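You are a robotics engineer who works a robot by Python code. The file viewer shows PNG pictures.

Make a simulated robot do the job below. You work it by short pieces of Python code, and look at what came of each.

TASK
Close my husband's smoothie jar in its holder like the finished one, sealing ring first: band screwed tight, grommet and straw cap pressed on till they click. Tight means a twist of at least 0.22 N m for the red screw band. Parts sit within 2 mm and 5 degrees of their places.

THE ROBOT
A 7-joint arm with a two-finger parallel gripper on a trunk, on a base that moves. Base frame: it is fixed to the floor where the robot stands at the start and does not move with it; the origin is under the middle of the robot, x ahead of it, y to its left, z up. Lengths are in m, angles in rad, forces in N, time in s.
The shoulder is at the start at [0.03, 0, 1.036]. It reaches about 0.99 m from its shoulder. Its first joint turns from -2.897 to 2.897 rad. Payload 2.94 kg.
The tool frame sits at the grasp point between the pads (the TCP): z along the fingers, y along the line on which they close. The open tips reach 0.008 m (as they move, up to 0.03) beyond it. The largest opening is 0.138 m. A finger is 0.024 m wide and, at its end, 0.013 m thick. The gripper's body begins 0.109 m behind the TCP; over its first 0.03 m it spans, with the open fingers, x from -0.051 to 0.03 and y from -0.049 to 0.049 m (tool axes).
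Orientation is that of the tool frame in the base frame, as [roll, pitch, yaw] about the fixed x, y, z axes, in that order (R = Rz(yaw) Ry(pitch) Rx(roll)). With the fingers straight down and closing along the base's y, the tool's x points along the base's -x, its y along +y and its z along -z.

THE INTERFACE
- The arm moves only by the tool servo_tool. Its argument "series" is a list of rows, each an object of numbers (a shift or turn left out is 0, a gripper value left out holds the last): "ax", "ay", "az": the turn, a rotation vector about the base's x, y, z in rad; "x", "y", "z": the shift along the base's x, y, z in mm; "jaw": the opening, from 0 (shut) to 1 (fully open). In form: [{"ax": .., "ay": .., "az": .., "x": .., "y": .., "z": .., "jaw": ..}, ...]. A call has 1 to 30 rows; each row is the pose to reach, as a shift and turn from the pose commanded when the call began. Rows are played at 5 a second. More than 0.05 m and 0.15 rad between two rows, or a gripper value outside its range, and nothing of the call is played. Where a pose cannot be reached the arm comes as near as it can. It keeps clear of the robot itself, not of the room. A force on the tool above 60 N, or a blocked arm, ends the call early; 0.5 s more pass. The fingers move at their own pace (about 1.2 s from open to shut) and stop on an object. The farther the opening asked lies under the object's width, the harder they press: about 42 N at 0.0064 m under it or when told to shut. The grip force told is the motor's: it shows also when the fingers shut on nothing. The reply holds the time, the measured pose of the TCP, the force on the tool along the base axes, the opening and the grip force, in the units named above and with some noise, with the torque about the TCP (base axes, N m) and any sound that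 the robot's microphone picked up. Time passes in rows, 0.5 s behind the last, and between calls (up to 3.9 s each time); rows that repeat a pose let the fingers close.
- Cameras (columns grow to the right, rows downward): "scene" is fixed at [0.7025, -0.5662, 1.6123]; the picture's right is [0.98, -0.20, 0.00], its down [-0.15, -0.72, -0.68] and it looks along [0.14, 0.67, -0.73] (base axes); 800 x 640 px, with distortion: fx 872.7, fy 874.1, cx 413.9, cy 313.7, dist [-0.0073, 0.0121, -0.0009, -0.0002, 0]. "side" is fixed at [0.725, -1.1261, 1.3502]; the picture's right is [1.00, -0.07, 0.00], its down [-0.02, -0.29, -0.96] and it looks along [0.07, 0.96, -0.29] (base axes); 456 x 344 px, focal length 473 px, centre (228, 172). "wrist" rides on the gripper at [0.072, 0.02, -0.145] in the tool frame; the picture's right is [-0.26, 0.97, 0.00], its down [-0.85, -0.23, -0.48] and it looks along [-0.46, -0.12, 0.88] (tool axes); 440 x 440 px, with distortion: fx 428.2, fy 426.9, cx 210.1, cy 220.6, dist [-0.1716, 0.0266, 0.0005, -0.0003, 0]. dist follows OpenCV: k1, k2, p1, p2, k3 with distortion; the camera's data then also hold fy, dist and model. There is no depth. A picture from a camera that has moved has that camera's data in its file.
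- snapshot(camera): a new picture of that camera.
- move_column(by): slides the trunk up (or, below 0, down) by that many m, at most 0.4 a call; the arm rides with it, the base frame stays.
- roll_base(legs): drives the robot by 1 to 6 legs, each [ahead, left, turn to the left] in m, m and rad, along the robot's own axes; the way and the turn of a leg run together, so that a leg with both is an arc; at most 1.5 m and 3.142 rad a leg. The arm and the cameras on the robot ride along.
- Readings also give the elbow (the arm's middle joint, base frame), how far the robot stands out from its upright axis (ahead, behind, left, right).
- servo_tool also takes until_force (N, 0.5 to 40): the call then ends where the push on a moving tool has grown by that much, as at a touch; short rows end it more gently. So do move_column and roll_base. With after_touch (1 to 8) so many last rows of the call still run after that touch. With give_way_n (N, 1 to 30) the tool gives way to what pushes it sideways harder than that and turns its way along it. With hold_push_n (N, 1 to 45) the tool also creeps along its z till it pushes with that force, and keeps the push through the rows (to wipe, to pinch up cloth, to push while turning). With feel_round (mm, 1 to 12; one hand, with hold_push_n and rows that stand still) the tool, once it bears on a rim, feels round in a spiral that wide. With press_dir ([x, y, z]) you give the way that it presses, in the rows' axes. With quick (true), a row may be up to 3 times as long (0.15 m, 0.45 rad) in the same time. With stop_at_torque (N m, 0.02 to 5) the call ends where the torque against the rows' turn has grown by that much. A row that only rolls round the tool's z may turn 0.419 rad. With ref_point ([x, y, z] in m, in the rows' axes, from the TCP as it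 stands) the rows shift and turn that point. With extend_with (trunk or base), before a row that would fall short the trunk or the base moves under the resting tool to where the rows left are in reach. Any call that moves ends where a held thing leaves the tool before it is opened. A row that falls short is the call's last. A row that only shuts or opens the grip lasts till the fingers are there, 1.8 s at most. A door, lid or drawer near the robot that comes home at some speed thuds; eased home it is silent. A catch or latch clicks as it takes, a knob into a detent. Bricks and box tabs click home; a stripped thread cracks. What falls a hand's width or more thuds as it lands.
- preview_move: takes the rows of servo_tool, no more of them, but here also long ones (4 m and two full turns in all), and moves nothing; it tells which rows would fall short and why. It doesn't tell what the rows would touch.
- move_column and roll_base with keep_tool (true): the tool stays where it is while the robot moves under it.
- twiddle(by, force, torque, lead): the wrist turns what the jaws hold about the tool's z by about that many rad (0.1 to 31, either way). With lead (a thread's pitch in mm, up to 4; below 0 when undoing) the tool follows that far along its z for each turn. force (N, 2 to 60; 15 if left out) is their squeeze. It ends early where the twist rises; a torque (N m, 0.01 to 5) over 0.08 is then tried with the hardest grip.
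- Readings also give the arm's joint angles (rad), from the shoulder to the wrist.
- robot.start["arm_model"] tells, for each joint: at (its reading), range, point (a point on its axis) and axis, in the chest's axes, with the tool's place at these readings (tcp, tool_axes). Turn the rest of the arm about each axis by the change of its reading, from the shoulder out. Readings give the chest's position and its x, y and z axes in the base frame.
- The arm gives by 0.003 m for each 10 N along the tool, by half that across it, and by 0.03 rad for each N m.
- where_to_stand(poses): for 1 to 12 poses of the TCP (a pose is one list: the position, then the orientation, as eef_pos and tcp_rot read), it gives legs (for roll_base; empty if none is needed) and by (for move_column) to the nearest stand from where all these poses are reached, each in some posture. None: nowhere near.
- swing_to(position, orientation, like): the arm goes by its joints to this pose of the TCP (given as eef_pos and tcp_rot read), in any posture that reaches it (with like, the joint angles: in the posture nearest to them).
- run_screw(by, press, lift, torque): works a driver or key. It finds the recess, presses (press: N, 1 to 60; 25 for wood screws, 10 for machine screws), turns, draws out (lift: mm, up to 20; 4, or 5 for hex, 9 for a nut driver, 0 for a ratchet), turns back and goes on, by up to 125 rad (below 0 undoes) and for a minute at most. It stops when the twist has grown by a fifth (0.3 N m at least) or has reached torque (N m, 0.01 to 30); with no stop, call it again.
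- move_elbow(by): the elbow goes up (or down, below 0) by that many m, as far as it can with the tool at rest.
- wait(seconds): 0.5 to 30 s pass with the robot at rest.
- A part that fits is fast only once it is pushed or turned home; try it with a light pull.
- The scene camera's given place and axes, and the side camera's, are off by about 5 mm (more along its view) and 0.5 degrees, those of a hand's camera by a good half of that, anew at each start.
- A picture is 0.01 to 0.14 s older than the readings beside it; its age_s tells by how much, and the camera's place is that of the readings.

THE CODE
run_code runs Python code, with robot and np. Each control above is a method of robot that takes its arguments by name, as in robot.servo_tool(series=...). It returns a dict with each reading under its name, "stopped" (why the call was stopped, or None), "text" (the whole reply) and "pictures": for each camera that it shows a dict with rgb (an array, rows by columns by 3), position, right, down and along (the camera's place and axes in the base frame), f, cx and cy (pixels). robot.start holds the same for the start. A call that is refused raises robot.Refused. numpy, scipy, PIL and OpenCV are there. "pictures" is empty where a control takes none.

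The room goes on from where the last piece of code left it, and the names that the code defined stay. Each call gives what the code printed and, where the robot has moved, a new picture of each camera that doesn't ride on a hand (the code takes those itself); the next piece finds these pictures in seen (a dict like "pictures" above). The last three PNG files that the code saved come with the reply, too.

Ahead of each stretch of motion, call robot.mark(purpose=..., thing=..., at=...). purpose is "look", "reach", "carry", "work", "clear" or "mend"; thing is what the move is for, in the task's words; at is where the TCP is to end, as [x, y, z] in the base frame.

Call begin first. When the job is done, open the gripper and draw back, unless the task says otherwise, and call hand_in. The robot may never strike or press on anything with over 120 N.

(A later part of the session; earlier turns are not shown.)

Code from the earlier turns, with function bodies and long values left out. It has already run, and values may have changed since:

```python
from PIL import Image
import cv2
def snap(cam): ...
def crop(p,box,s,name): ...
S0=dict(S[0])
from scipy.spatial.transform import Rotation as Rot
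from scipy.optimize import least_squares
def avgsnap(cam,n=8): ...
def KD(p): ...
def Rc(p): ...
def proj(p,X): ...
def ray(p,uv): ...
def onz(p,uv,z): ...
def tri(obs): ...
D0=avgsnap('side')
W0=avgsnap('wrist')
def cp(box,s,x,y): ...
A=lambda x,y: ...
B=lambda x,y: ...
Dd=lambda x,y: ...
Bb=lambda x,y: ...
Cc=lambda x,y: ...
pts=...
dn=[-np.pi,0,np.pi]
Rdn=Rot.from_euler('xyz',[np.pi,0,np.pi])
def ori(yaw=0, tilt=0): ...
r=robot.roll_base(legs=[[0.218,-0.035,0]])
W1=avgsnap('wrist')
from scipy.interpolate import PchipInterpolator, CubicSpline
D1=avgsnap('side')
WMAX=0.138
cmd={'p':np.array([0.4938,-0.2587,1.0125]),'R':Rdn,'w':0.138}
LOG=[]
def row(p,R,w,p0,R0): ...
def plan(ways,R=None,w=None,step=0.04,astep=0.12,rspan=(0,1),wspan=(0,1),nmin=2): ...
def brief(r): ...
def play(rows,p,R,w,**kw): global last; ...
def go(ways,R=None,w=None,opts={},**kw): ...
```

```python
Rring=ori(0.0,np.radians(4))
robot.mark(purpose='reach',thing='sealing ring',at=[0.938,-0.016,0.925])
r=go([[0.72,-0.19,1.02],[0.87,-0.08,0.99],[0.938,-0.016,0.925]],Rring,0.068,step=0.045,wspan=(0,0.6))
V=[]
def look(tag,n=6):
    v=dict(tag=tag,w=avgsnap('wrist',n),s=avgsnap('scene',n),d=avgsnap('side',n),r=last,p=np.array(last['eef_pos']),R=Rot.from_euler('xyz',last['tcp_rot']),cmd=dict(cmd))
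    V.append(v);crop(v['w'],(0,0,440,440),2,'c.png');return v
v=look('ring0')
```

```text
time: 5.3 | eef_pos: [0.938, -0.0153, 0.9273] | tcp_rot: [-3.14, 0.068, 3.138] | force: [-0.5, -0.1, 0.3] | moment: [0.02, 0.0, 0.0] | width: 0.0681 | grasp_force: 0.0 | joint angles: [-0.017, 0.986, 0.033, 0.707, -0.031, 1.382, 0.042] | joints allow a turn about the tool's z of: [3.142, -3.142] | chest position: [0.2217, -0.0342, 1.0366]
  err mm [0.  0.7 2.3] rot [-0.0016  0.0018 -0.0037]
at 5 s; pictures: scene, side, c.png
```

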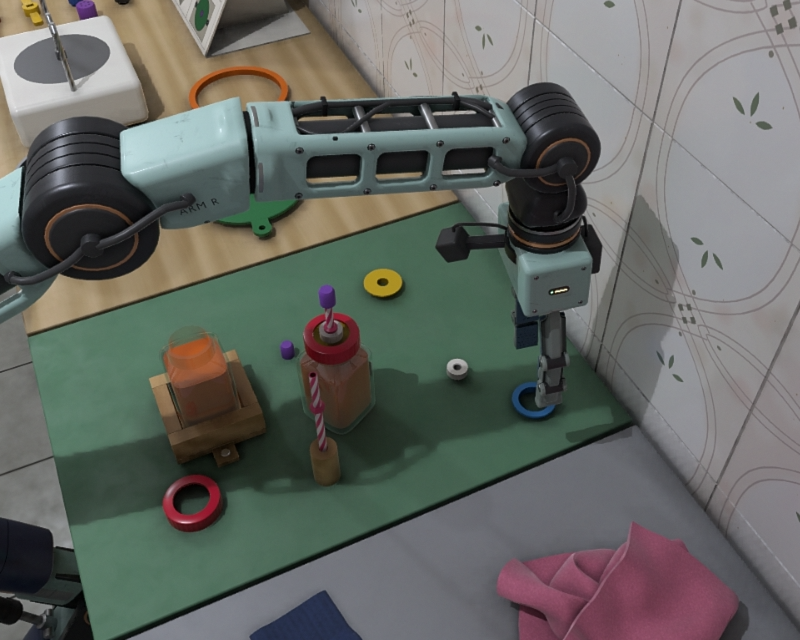

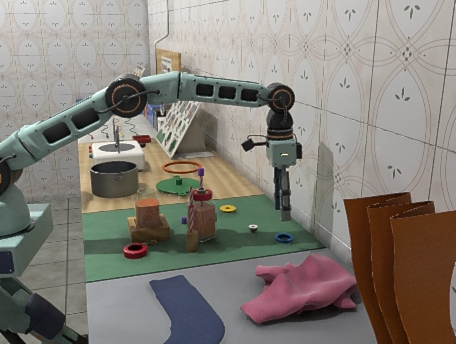

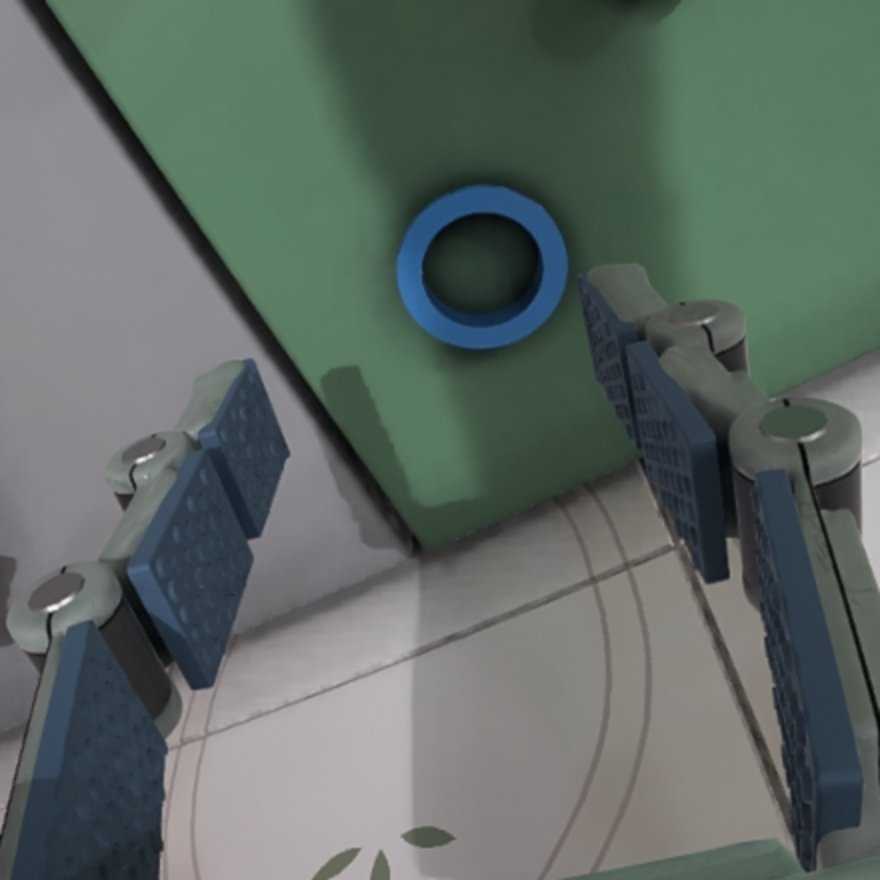

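```python
from scipy.ndimage import map_coordinates, gaussian_filter1d
def circ(c,r,th,R=None):
    q=np.c_[r*np.cos(th),r*np.sin(th),0*th]
    return np.array(c)+(q if R is None else R.apply(q))
def edges(p,c,r,arcs=[(0,360)],win=3,n=90,feat=None,sign=0):
    th=np.radians(np.concatenate([np.arange(a,b,360/n) for a,b in arcs]))
    uv=proj(p,circ(c,r,th));t=proj(p,circ(c,r,th+1e-3))-uv;t/=np.linalg.norm(t,axis=1)[:,None]
    nr=np.c_[t[:,1],-t[:,0]];nr*=np.sign(np.sum(nr*(uv-proj(p,c)),1))[:,None]
    s=np.arange(-win-2,win+2.01,0.1);Q=uv[:,None]+nr[:,None]*s[None,:,None]
    im=p['rgb'].astype(float)
    if feat is not None: im=feat(im)[...,None]
    pr=np.stack([map_coordinates(im[...,k],[Q[...,1],Q[...,0]],order=1,mode='nearest') for k in range(im.shape[2])],-1)
    g=gaussian_filter1d(pr,6,axis=1,order=1)
    g=np.linalg.norm(g,axis=2) if sign==0 else sign*g[...,0]
    g[:,np.abs(s)>win]=-1e9;i=g.argmax(1);ok=np.abs(s[i])<win-0.15
    return Q[np.arange(len(i)),i][ok]
def fitc(p,E,z,c0,r0):
    X=onz(p,E,z)[:,:2]
    f=lambda a:(np.linalg.norm(X-a[:2],axis=1)-a[2])*1000
    o=least_squares(f,[c0[0],c0[1],r0],loss='cauchy',f_scale=0.2,x_scale=1e-3)
    return np.r_[o.x[:2],z],o.x[2],f(o.x)
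def find(p,uv,z,r,arcs=[(0,360)],wins=(4,2.5,1.5),**kw):
    c=onz(p,uv,z)[0] if len(uv)==2 else np.r_[uv[0],uv[1],z]
    for win in wins:
        E=edges(p,c,r,arcs,win,**kw);c,r,res=fitc(p,E,z,c,r)
    sd=1.48*np.median(np.abs(res));E=E[np.abs(res)<max(3*sd,0.1)]
    print('  c',(c*1000).round(2),'r',round(r*1000,2),'n',len(E),'sd',round(sd,2))
    return E,c,r
def show(p,Es,name,s=6,box=None,pad=15):
    Q=np.vstack(Es)
    if box is None: box=(int(Q[:,0].min())-pad,int(Q[:,1].min())-pad,int(Q[:,0].max())+pad,int(Q[:,1].max())+pad)
    im=Image.fromarray(p['rgb']).crop(box);im=np.array(im.resize((im.width*s,im.height*s),Image.BICUBIC))
    for E,col in zip(Es,[(255,255,0),(0,255,255),(255,0,255),(255,255,255),(0,255,0),(255,128,0)]*5):
        for u in E: cv2.circle(im,(int((u[0]+.5-box[0])*s),int((u[1]+.5-box[1])*s)),1,col,-1)
    Image.fromarray(im).save(name);print(name,box,s)
OBS=[] # (circle name, camera kind, picture, edge points)
for kind,p,uv in (('s',S0,B(970,747)),('w',v['w'],[241,133])):
    E,c,rr=find(p,uv,0.837,0.0247);OBS.append(('ring',kind,p,E))
    E2,c,rr=find(p,uv,0.837,0.017,wins=(2,1.5))
print(tri([(S0,B(970,747)),(v['w'],proj(v['w'],c)[0])]))
crop(v['w'],(80,165,160,280),10,'a.png');crop(v['w'],(275,120,355,235),10,'b.png')
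crop(v['s'],(500,300,580,425),10,'c.png')
print('cam in tool',v['R'].inv().apply(v['w']['position']-v['p']),v['R'].inv().apply(Rc(v['w'])))
R0=Rot.from_euler('xyz',robot.start['tcp_rot']);print(R0.inv().apply(W0['position']-robot.start['eef_pos']),R0.inv().apply(Rc(W0)))
```

```text
c [951.61  -9.36 837.  ] r 24.36 n 90 sd 0.16
  c [951.63  -9.26 837.  ] r 17.16 n 90 sd 0.17
  c [948.68   1.71 837.  ] r 24.42 n 84 sd 0.16
  c [948.82   1.69 837.  ] r 17.33 n 89 sd 0.06
(array([0.95590407, 0.00158112, 0.82106207]), [array([-0.6,  0.3]), array([0.4, 1.2])])
cam in tool [ 0.06942886  0.01908629 -0.14428149] [[-2.60936139e-01  9.65356054e-01 -1.44335472e-04]
 [-8.49187444e-01 -2.29606820e-01 -4.75564290e-01]
 [-4.59122006e-01 -1.23969342e-01  8.79680957e-01]]
[ 0.07265583  0.01957161 -0.14413904] [[-2.60755750e-01  9.65404806e-01  8.79578430e-06]
 [-8.48551181e-01 -2.29189251e-01 -4.76899550e-01]
 [-4.60399101e-01 -1.24361763e-01  8.78957803e-01]]
at 5 s; pictures: a.png, b.png, c.png
```

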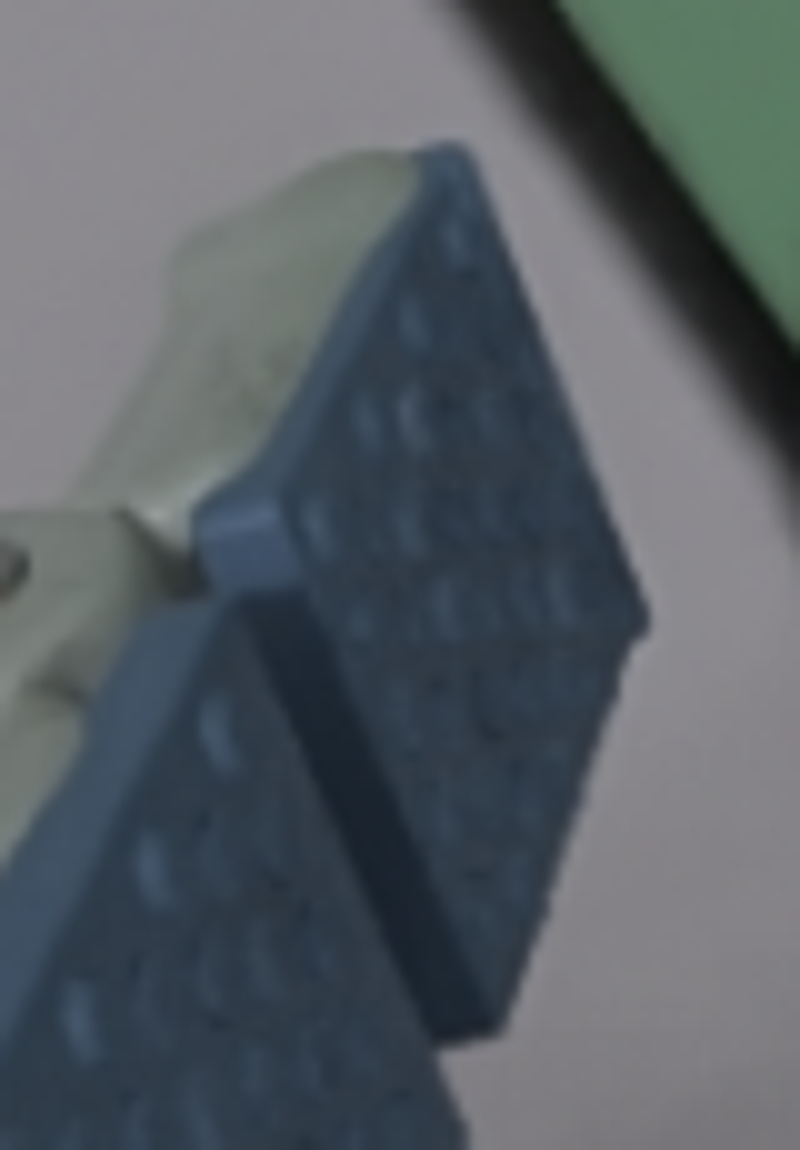

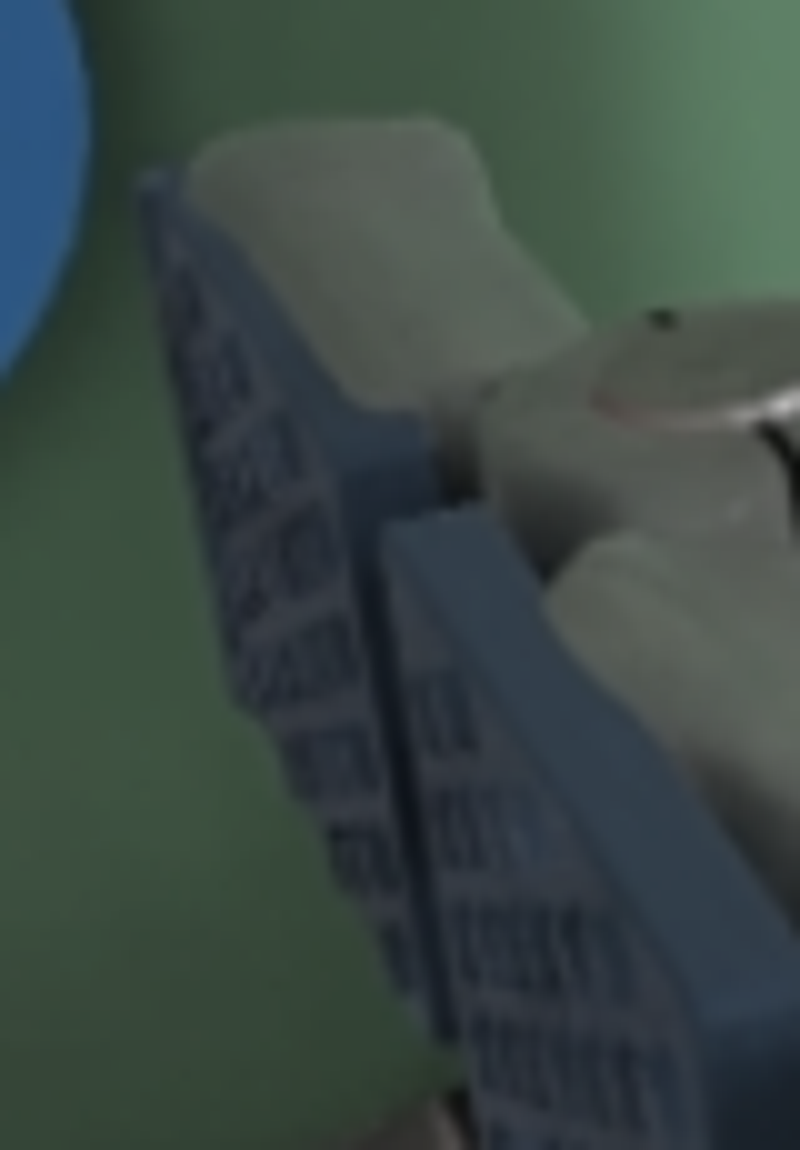

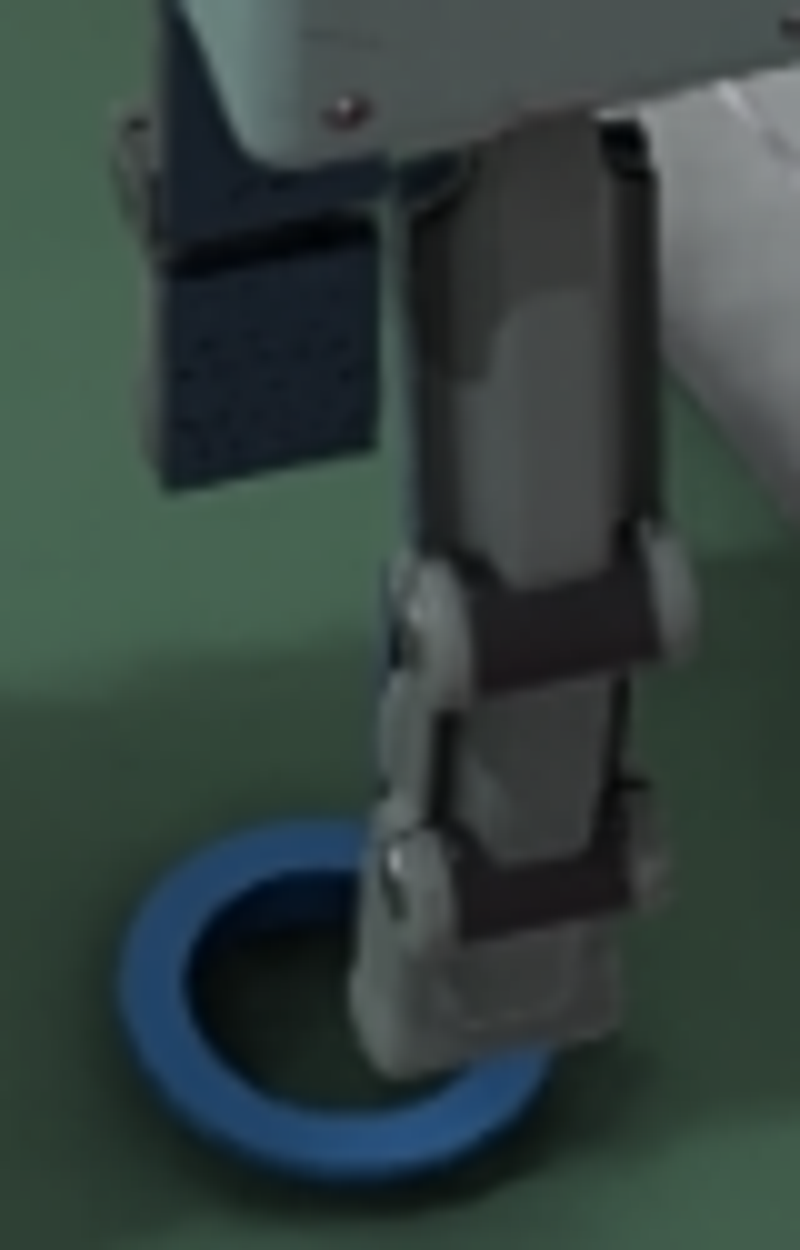

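```python
for i in range(3):
    q=robot.snapshot(camera='wrist');print(q['pictures']['wrist']['position'],q['pictures']['wrist']['along'],q.keys())
print(last['pictures'].keys())
for k,q in last['pictures'].items():print(k,q['position'])
CT=np.array([0.0723,0.0196,-0.1447]);az=np.radians(15.12);el=np.radians(28.45)
MT=np.array([[-np.sin(az),np.cos(az),0],[-np.cos(el)*np.cos(az),-np.cos(el)*np.sin(az),-np.sin(el)],[-np.sin(el)*np.cos(az),-np.sin(el)*np.sin(az),np.cos(el)]])
def toolpose(p):
    R=Rot.from_matrix(Rc(p).T@MT);return p['position']-R.apply(CT),R
for p in (W0,W1,v['w']):
    a,b=toolpose(p);print(a.round(4),b.as_euler('xyz').round(4))
crop(W1,(0,210,70,330),10,'a.png');crop(W1,(370,115,440,235),10,'b.png');crop(v['d'],(255,165,315,255),12,'c.png')
```

```text
[0.859  0.0043 1.0665] [ 0.5174 -0.1272 -0.8462] dict_keys(['stopped', 'text', 'taken', 'pictures'])
[0.859  0.0043 1.0665] [ 0.5174 -0.1272 -0.8462] dict_keys(['stopped', 'text', 'taken', 'pictures'])
[0.859  0.0043 1.0665] [ 0.5174 -0.1272 -0.8462] dict_keys(['stopped', 'text', 'taken', 'pictures'])
dict_keys([])
[ 0.2738 -0.224   1.0123] [-3.1408e+00 -4.0000e-04  3.1411e+00]
[ 0.4946 -0.2595  1.0122] [ 3.1413e+00 -1.2000e-03  3.1397e+00]
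[ 0.9408 -0.0158  0.927 ] [-3.1404  0.0671  3.1379]
at 5 s; pictures: a.png, b.png, c.png
```

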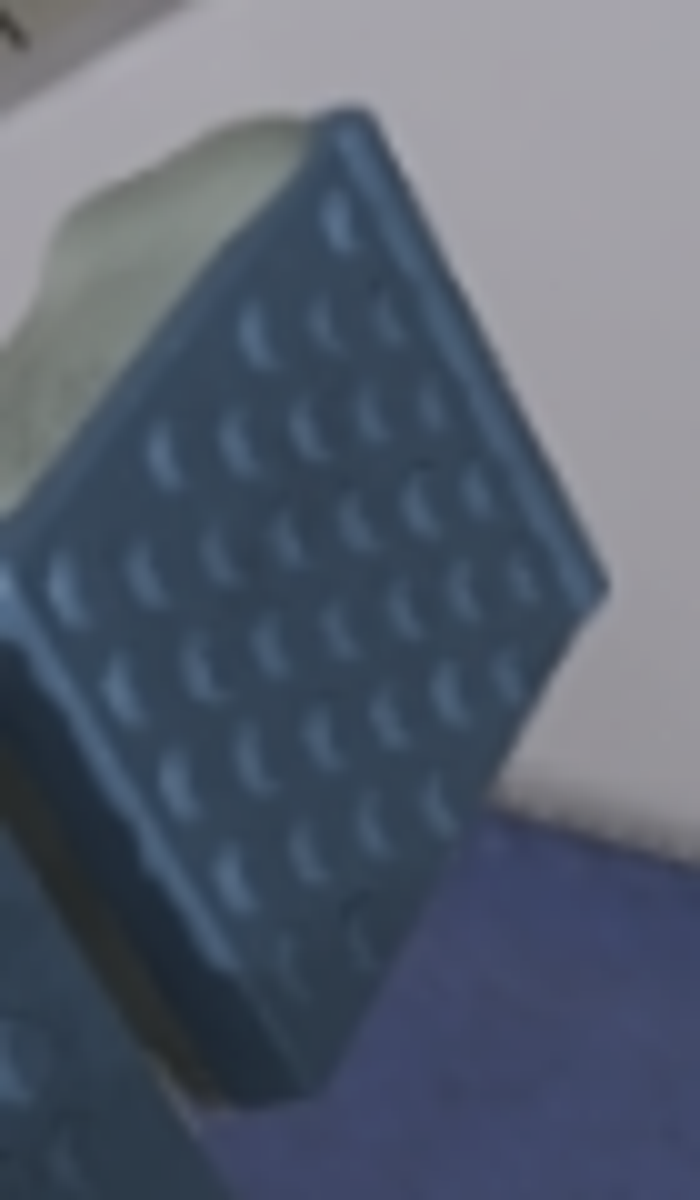

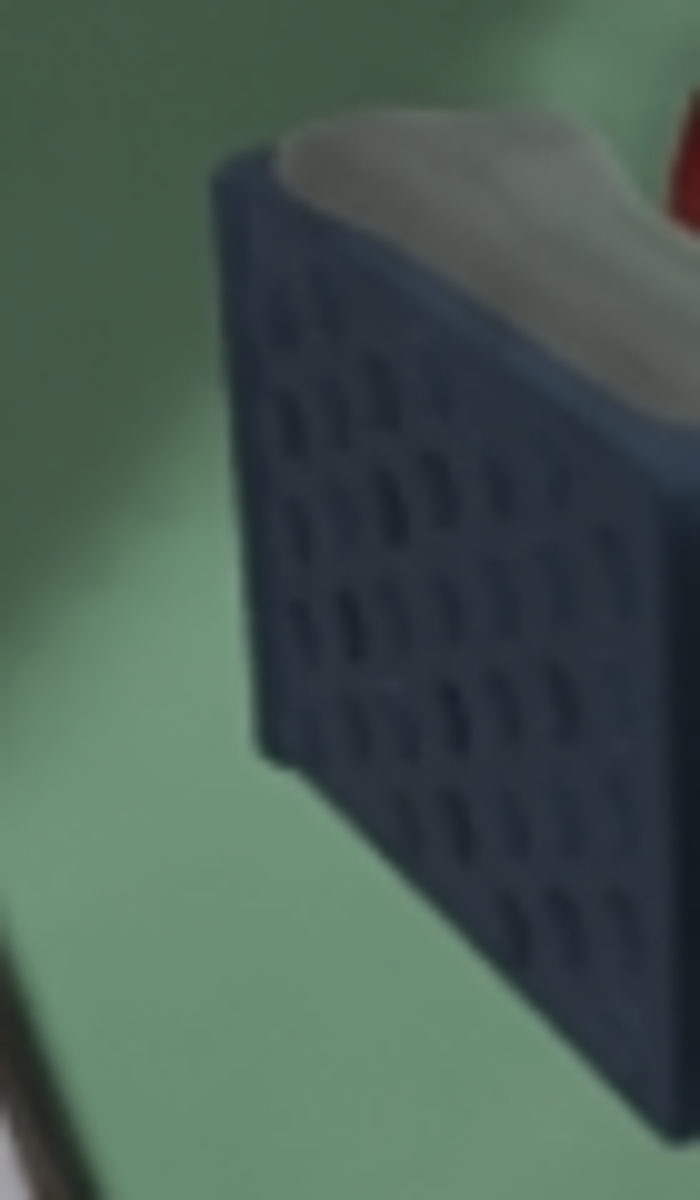

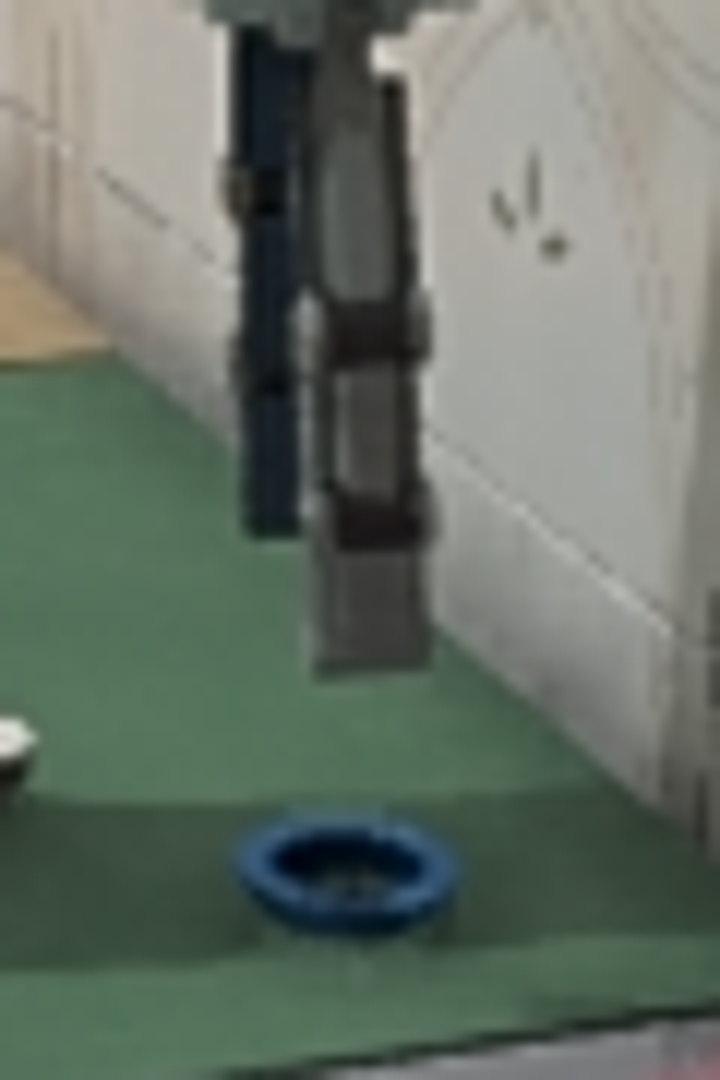

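```python
PAR={} # name: [value, prior, sigma]
def par(n,val,sig): 
    val=np.atleast_1d(np.array(val,float));PAR[n]=[val.copy(),val.copy(),np.ones(len(val))*sig]
for k,a,b in (('s',[.005,.005,.01],.009),('d',[.005,.005,.01],.009),('w',[.003,.003,.005],.005)):
    par('t'+k,[0,0,0],np.array(a));par('r'+k,[0,0,0],b);par('f'+k,[0],0.003)
def val(): return {k:x[0] for k,x in PAR.items()}
def cal(p,kind,X=None):
    X=X or val();M=Rc(p);q=dict(p);q['position']=p['position']+X['t'+kind]@M
    M=Rot.from_rotvec(X['r'+kind]).as_matrix()@M;q['right'],q['down'],q['along']=M
    q['f']=p['f']*(1+X['f'+kind][0]);q['fy']=p.get('fy',p['f'])*(1+X['f'+kind][0]);return q
RES={}
def obs_pt(name,kind,p,uv,sig=0.5,tag=''):
    RES[name+kind+tag]=lambda X:(proj(cal(p,kind,X),X[name])[0]-uv)/sig
def obs_tool(key,kind,p,wp,fn,uv,sig=0.5):
    a,b=toolpose(wp)
    RES[key]=lambda X:((proj(cal(p,kind,X),a+b.apply(fn(X)))-np.array(uv))/sig).ravel()
def obs_circ(key,kind,p,E,cfn,rname,sig=0.2):
    if isinstance(cfn,str): nm=cfn;cfn=lambda X:X[nm]
    E=E[::max(1,len(E)//30)]
    def f(X):
        q=cal(p,kind,X);c=cfn(X);Y=onz(q,E,c[2]);mpp=np.linalg.norm(c-q['position'])/q['f']
        return (np.linalg.norm(Y-c,axis=1)-X[rname][0])/mpp/sig*np.sqrt(4/len(E))
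    RES[key]=f
def solve(verbose=True):
    ks=list(PAR);ix=np.r_[0,np.cumsum([len(PAR[k][0]) for k in ks])]
    x0,pr,sg=[np.concatenate([PAR[k][j] for k in ks]) for j in range(3)]
    un=lambda x:{k:x[ix[i]:ix[i+1]] for i,k in enumerate(ks)}
    class T(dict):
        def __getitem__(s,k): s.used.add(k);return dict.__getitem__(s,k)
    x=x0.copy()
    for it in range(6):
        Js=[np.diag(1/sg)];rs=[(x-pr)/sg];out={}
        for key,f in RES.items():
            X=T(un(x));X.used=set();r0=f(X);J=np.zeros((len(r0),len(x)));out[key]=round(float(np.linalg.norm(r0)),1)
            for k in X.used:
                i=ks.index(k)
                for j in range(ix[i],ix[i+1]):
                    y=x.copy();y[j]+=1e-6;J[:,j]=(f(un(y))-r0)/1e-6
            Js.append(J);rs.append(r0)
        J=np.vstack(Js);rr=np.concatenate(rs);dx=np.linalg.lstsq(J,-rr,rcond=None)[0];x+=dx
        if np.abs(dx).max()<1e-5:break
    sd=un(np.sqrt(np.diag(np.linalg.inv(J.T@J))))
    for k,a in un(x).items():
        PAR[k][0]=a.copy()
        if verbose is True or k in verbose:print(k,(a*1000).round(1),'+-',(sd[k]*1000).round(1))
    print({k:a for k,a in out.items() if a>1.5})
for k,(a,b) in pts.items():
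    if k in('h2b','tc'):continue
    par(k,tri([(S0,a),(D0,b)])[0],0.1)
    if k!='ring':obs_pt(k,'s',S0,a,0.4)
    obs_pt(k,'d',D0,b,0.5)
par('r_ring',0.0244,0.002)
obs_circ('ringS','s',S0,OBS[0][3],'ring','r_ring');obs_circ('ringW0','w',v['w'],OBS[1][3],'ring','r_ring')
par('hw',0.0115,0.0007);par('e138',0.008,0.0007);par('e68',0.026,0.005);par('lip',0,0.0007)
def pads(w,en): return lambda X:np.array([[sx*X['hw'][0],sy*(w/2-X['lip'][0]),X[en][0]] for sy in(-1,1) for sx in (1,-1)])
obs_tool('p138','w',W1,W1,pads(0.1378,'e138'),[cp((0,210),10,366,100),cp((0,210),10,612,590),cp((370,115),10,208,172),cp((370,115),10,258,760)])
obs_tool('p68','w',v['w'],v['w'],pads(0.0681,'e68'),[cp((80,165),10,465,137),cp((80,165),10,652,625),cp((275,120),10,136,175),cp((275,120),10,232,705)])
obs_tool('p68s','s',v['s'],v['w'],lambda X:pads(0.0681,'e68')(X)[2:],[cp((500,300),10,167,493),cp((500,300),10,378,447)])
obs_tool('p68d','d',v['d'],v['w'],lambda X:pads(0.0681,'e68')(X)[2:3],[cp((255,165),12,243,538)])
obs_tool('p138d','d',D1,W1,lambda X:pads(0.1378,'e138')(X)[2:],[cp((0,0),4,322,814),cp((0,0),4,371,811)])
par('c1',[0.475,-0.18,0.825],0.1);par('c2',[1.05,-0.06,0.825],0.1)
obs_pt('c1','w',W0,np.array([308,290.]),1.5,'0');obs_pt('c1','w',W1,np.array([303.5,52.]),1.5,'1')
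obs_pt('c2','w',v['w'],np.array([211,275.]),1.5);obs_pt('c2','s',S0,np.array([633,423.5]),1.);obs_pt('c2','d',D0,np.array([326,247.]),1.)
solve()
```

```text
ts [-1.1 -2.4  0.4] +- [3.2 3.8 3.5]
rs [ 0.6  2.  -0. ] +- [4.  3.4 4.4]
fs [0.1] +- [2.9]
td [-0.2  1.  -6.2] +- [3.9 4.2 4. ]
rd [ 2.8 -0.1  3.9] +- [3.7 3.3 3. ]
fd [-0.5] +- [2.9]
tw [-1.1 -0.1  7.9] +- [0.8 0.7 1. ]
rw [-4.7 -0.2  0.7] +- [3.6 4.1 1.3]
fw [0.1] +- [2.9]
ring [ 9.521e+02 -1.000e-01  8.280e+02] +- [0.4 0.3 1.1]
lid [817.3 217.5 828.6] +- [1.2 4.2 3.7]
grom [876.2  56.6 836.2] +- [0.8 2.5 2.8]
band [571.4 -60.4 837.1] +- [1.1 3.2 2.7]
cap [687.1 126.8 839.3] +- [0.9 3.8 3.3]
straw [709.7 -45.2 985.7] +- [0.7 2.7 2.2]
collar [709.6 -47.9 939.1] +- [0.7 2.6 2.3]
fcap [ 735.6   39.4 1008.8] +- [0.8 3.  2.4]
fgrom [735.7  41.  950.2] +- [0.7 2.9 2.5]
jar [592.6  56.1 944.3] +- [1.  3.8 2.8]
screw [606.3  -2.7 827.2] +- [1.  3.3 2.9]
h1 [531.8  93.5 855. ] +- [1.3 4.5 3.4]
h2 [556.   -3.2 854.9] +- [1.2 3.6 2.9]
h3 [651.8  20.9 854.6] +- [0.8 3.2 2.8]
h4 [628.  118.5 854.1] +- [1.  4.1 3.3]
stand [710.5 -47.1 869. ] +- [0.7 2.5 2.5]
r_ring [24.6] +- [0.1]
hw [12.1] +- [0.1]
e138 [7.8] +- [0.7]
e68 [27.9] +- [0.8]
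lip [-0.4] +- [0.2]
c1 [ 477.2 -182.   815.8] +- [1.6 1.3 3.5]
c2 [1055.6  -46.1  815.6] +- [1.3 1.  2. ]
{'ringW0': 2.1}
at 5 s; pictures: none, as the robot has not moved
```

```python
def here():
    return toolpose(snap('wrist'))
def sync(rot=False):
    a,b=here();cmd['p']=a
    if rot:cmd['R']=b
    print('  tool',(a*1000).round(1),'rot err',((b*cmd['R'].inv()).as_rotvec()*1000).round(1));return a,b
sync()
robot.mark(purpose='reach',thing='sealing ring',at=[0.9503,0,0.852])
r=go([[0.9490,-0.002,0.885],[0.9503,-0.0001,0.854]],None,0.060,step=0.02)
sync();v=look('ring1')
q=cal(v['w'],'w');E,c,rr=find(q,val()['ring'],0.828,0.0246)
crop(v['d'],(255,195,315,255),12,'a.png');crop(v['s'],(495,350,575,450),10,'b.png')
```

```text
tool [940.8 -15.8 927. ] rot err [-1.2  2.7 -3.8]
time: 7.0 | eef_pos: [0.948, -0.0016, 0.8519] | tcp_rot: [-3.141, 0.065, 3.139] | force: [0.3, -0.1, -0.1] | moment: [-0.04, 0.0, -0.01] | width: 0.0596 | grasp_force: 0.0 | joint angles: [-0.04, 1.073, 0.03, 0.749, -0.033, 1.255, 0.065] | joints allow a turn about the tool's z of: [3.142, -3.316] | chest position: [0.2218, -0.0342, 1.0366]
  err mm [-2.3 -1.5 -2.1] rot [-0.0006  0.0048 -0.0026]
  tool [947.7  -1.8 852.8] rot err [-1.5  5.7 -3.7]
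  c [ 9.5025e+02 -8.7000e-01  8.2800e+02] r 24.56 n 74 sd 0.07
at 7 s; pictures: scene, side, c.png, a.png, b.png
```

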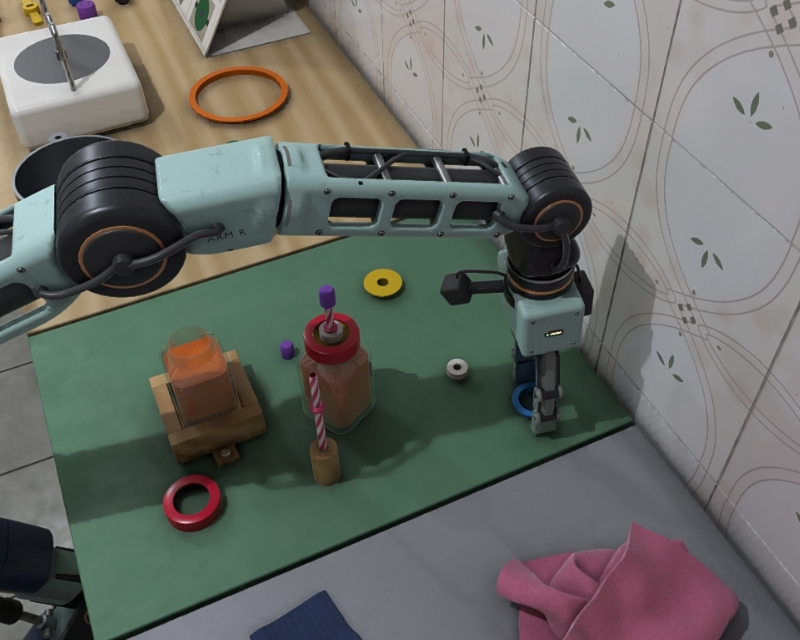

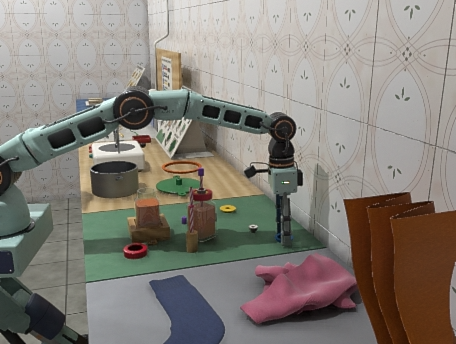

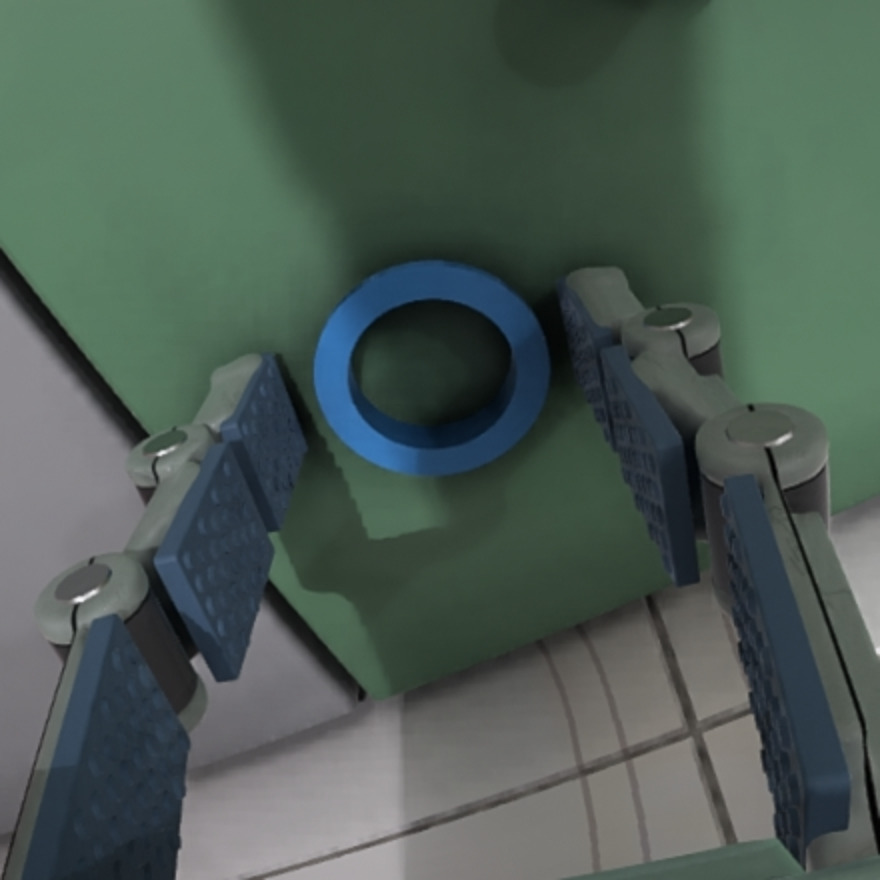

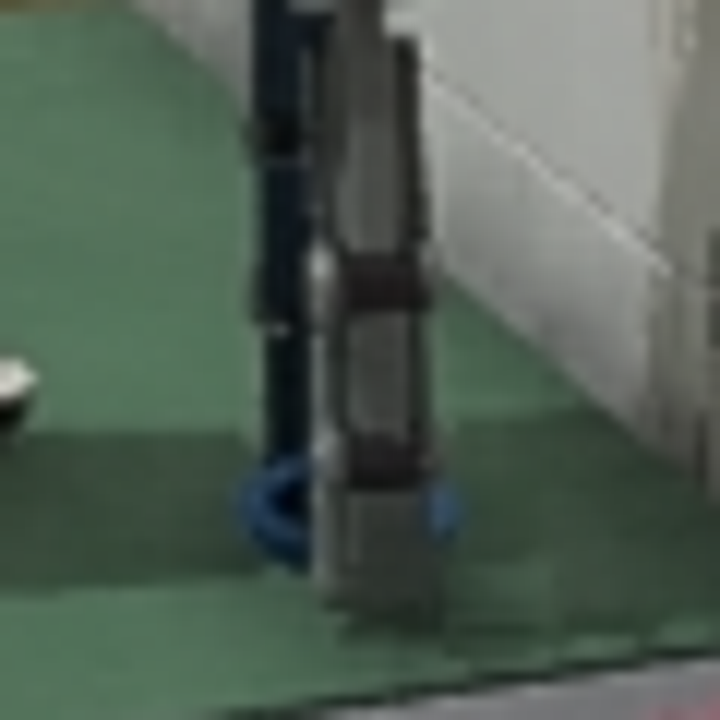

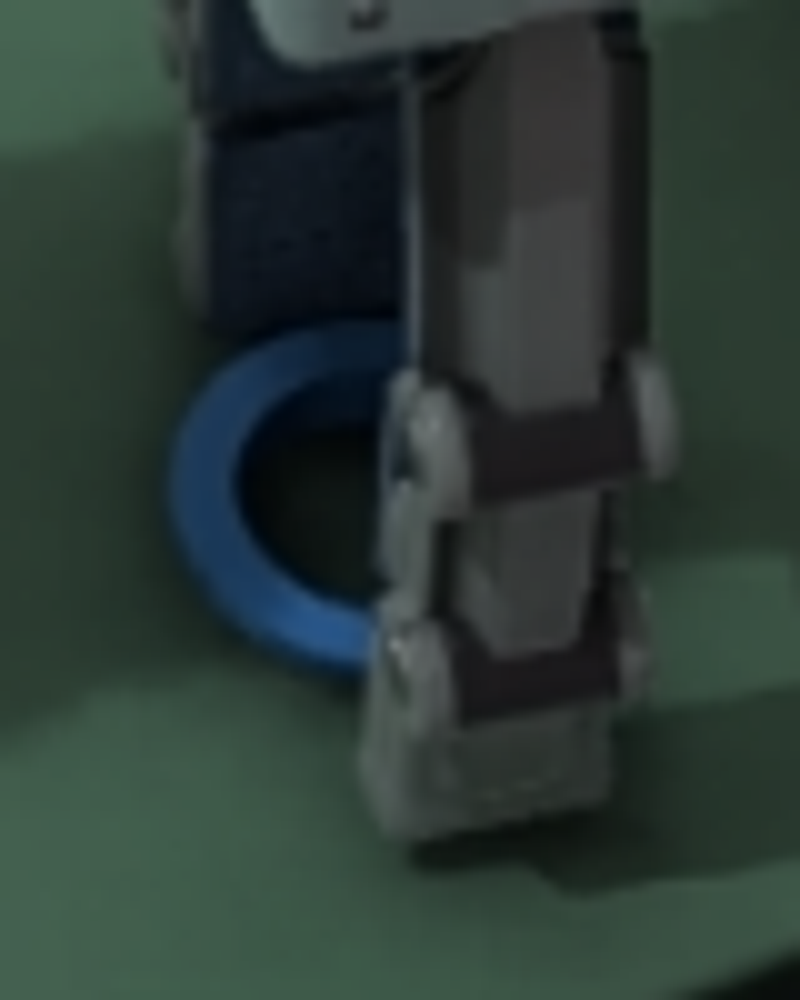

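```python
def settool(v,p,R):
    w=v['w'];w['position']=p+R.apply(CT);M=R.apply(MT);w['right'],w['down'],w['along']=M
    w['id']=v['tag'];par('vt'+v['tag'],[0,0,0],0.0006);par('vr'+v['tag'],[0,0,0],0.001);v['tp'],v['tR']=p,R
def fuse(v,pc=None):
    a,b=toolpose(v['w']);ps=[a,v['p']]+([] if pc is None else [pc])
    settool(v,np.mean(ps,0),Rot.concatenate([b,v['R']]).mean())
    print('  cam-tool',(a*1000).round(1),'fused',(v['tp']*1000).round(1),'rot err',((v['tR']*v['cmd']['R'].inv()).as_rotvec()*1000).round(1))
_cal=cal
def viewfix(p,X):
    if 'id' not in p:return p
    a,b=toolpose(p);a=a+X['vt'+p['id']];b=Rot.from_rotvec(X['vr'+p['id']])*b
    q=dict(p);q['position']=a+b.apply(CT);q['right'],q['down'],q['along']=b.apply(MT);return q
def cal(p,kind,X=None):
    X=X or val();return _cal(viewfix(p,X),kind,X)
def tool(v,X=None): return toolpose(viewfix(v['w'],X or val()))
def obs_tool(key,kind,p,wp,fn,uv,sig=0.5):
    def f(X):
        a,b=toolpose(viewfix(wp,X));return ((proj(cal(p,kind,X),a+b.apply(fn(X)))-np.array(uv))/sig).ravel()
    RES[key]=f
cmd['p']=np.array([0.9483,-0.0008,0.8528])
fuse(V[0],np.array([0.9388,-0.0165,0.9258]));fuse(V[1],cmd['p'])
u=V[0]
obs_tool('p68','w',u['w'],u['w'],pads(0.0681,'e68'),[cp((80,165),10,465,137),cp((80,165),10,652,625),cp((275,120),10,136,175),cp((275,120),10,232,705)])
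obs_tool('p68s','s',u['s'],u['w'],lambda X:pads(0.0681,'e68')(X)[2:],[cp((500,300),10,167,493),cp((500,300),10,378,447)])
obs_tool('p68d','d',u['d'],u['w'],lambda X:pads(0.0681,'e68')(X)[2:3],[cp((255,165),12,243,538)])
obs_circ('ringW1','w',V[1]['w'],E,'ring','r_ring')
def look(tag,n=6,free=True):
    v=dict(tag=tag,w=avgsnap('wrist',n),s=avgsnap('scene',n),d=avgsnap('side',n),r=last,p=np.array(last['eef_pos']),R=Rot.from_euler('xyz',last['tcp_rot']),cmd=dict(cmd))
    fuse(v,cmd['p'] if free else None);V.append(v);crop(v['w'],(0,0,440,440),2,'c.png');return v
solve(['tw','rw','ring','jar','lid','r_ring','e68'])
a,b=tool(V[1]);print('ring in tool',b.inv().apply(val()['ring']-a)*1000)
robot.mark(purpose='reach',thing='sealing ring',at=[0.949,0,0.8516])
pt=cmd['p']+[0.0008,0.0009,-0.0012]
r=play([row(pt,cmd['R'],w,cmd['p'],cmd['R']) for w in (0.056,0.051,0.046,0.046)],pt,cmd['R'],0.046)
v=look('ring2')
```

```text
cam-tool [940.8 -15.8 927. ] fused [939.2 -15.9 926.7] rot err [-1.4  2.3 -3.7]
  cam-tool [947.7  -1.8 852.8] fused [948.   -1.4 852.5] rot err [-1.1  5.2 -3.2]
tw [-1.3  0.1  7.9] +- [0.7 0.6 1. ]
rw [-5.3 -1.   0.6] +- [3.3 3.6 1.3]
ring [ 9.505e+02 -3.000e-01  8.278e+02] +- [0.6 0.4 1.1]
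lid [815.9 216.7 828.5] +- [1.3 4.2 3.7]
jar [592.   55.4 944.3] +- [1.  3.8 2.8]
r_ring [24.6] +- [0.1]
e68 [27.9] +- [0.8]
{'ringW0': 2.1, 'ringW1': 1.6}
ring in tool [-0.9878781   0.99332352 24.83933319]
time: 8.2 | eef_pos: [0.9501, 0.0008, 0.8507] | tcp_rot: [-3.141, 0.065, 3.139] | force: [0.3, 0.3, 0.6] | mean force: [0.14, -0.1, 0.17] | moment: [0.02, 0.01, 0.02] | width: 0.0482 | grasp_force: 10.9 | joint angles: [-0.04, 1.084, 0.03, 0.731, -0.033, 1.26, 0.065] | joints allow a turn about the tool's z of: [3.142, -3.316] | chest position: [0.2218, -0.0342, 1.0366]
  err mm [ 1.   0.7 -0.9] rot [-0.0006  0.0048 -0.0026]
  cam-tool [9.498e+02 5.000e-01 8.506e+02] fused [9.497e+02 5.000e-01 8.510e+02] rot err [-0.4  5.4 -2.7]
at 8 s; pictures: scene, side, c.png
```

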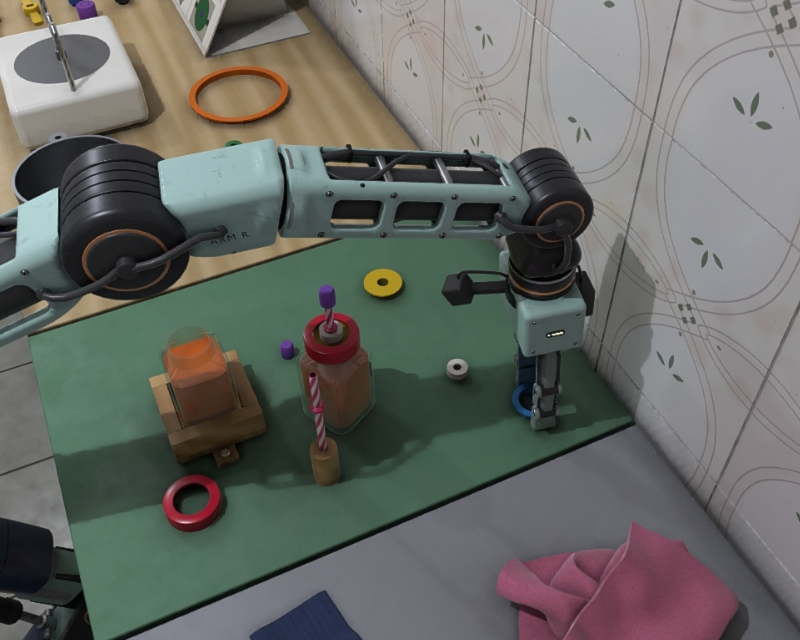

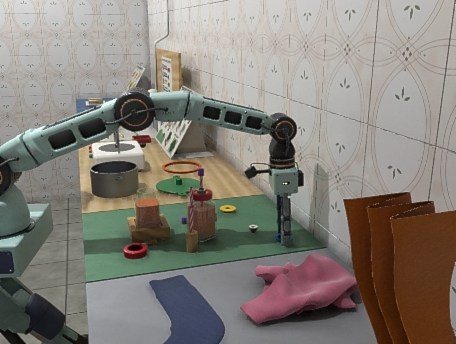

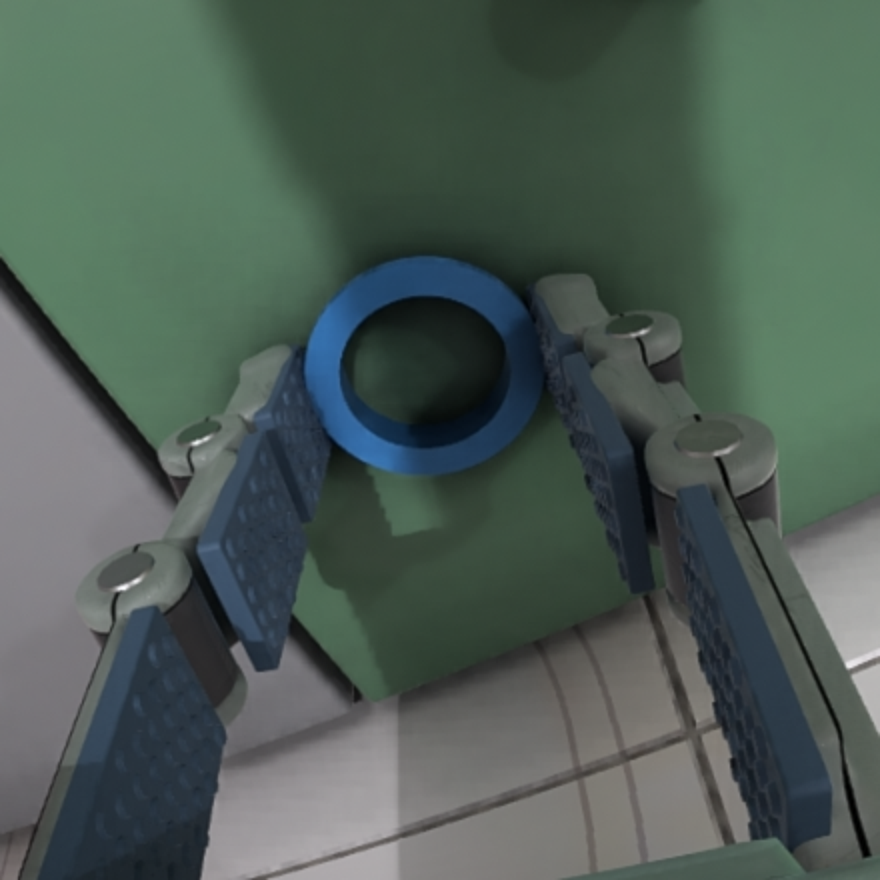

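```python
q=cal(v['w'],'w');E,c,rr=find(q,val()['ring'],val()['ring'][2],0.0246);E,c,rr=find(q,c,c[2],0.0174,wins=(2,1.5))
a,b=tool(v);ringT=b.inv().apply(c-a);print('ring in tool',ringT*1000);Rgrip=b
robot.mark(purpose='carry',thing='sealing ring',at=[0.591,0.055,1.015])
r=go([[0.945,0,0.90],[0.88,0.012,1.03],[0.76,0.03,1.087],[0.65,0.048,1.072],[0.592,0.0554,1.015]],step=0.045)
v=look('ring3')
crop(v['s'],(130,230,290,420),6,'a.png')
```

```text
c [9.5058e+02 3.4000e-01 8.2785e+02] r 24.63 n 65 sd 0.17
  c [9.5066e+02 3.2000e-01 8.2785e+02] r 17.56 n 87 sd 0.06
ring in tool [ 0.50712188 -0.14852617 23.13975652]
STOP: stopped in row 15: the arm was blocked (arm near the robot's body); the commanded pose is now the measured one
time: 11.9 | eef_pos: [0.616, 0.0527, 1.0458] | tcp_rot: [-3.137, 0.073, 3.14] | force: [-0.3, 0.4, 0.0] | moment: [0.01, -0.03, 0.01] | width: 0.0467 | grasp_force: 5.6 | joint angles: [-0.283, -0.058, -0.031, 1.955, -0.024, 1.175, 0.262] | joints allow a turn about the tool's z of: [0.873, -3.142] | chest position: [0.2217, -0.0342, 1.0369] | stops so far: 1 | stopped in row 15: the arm was blocked (arm near the robot's body); the commanded pose is now the measured one
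  err mm [24.  -2.7 30.8] rot [-0.0046 -0.0032 -0.0019]
  cam-tool [ 616.4   53.  1047.2] fused [ 616.1   52.8 1046.3] rot err [-3.7 -3.2 -3. ]
at 12 s; pictures: scene, side, c.png, a.png
```

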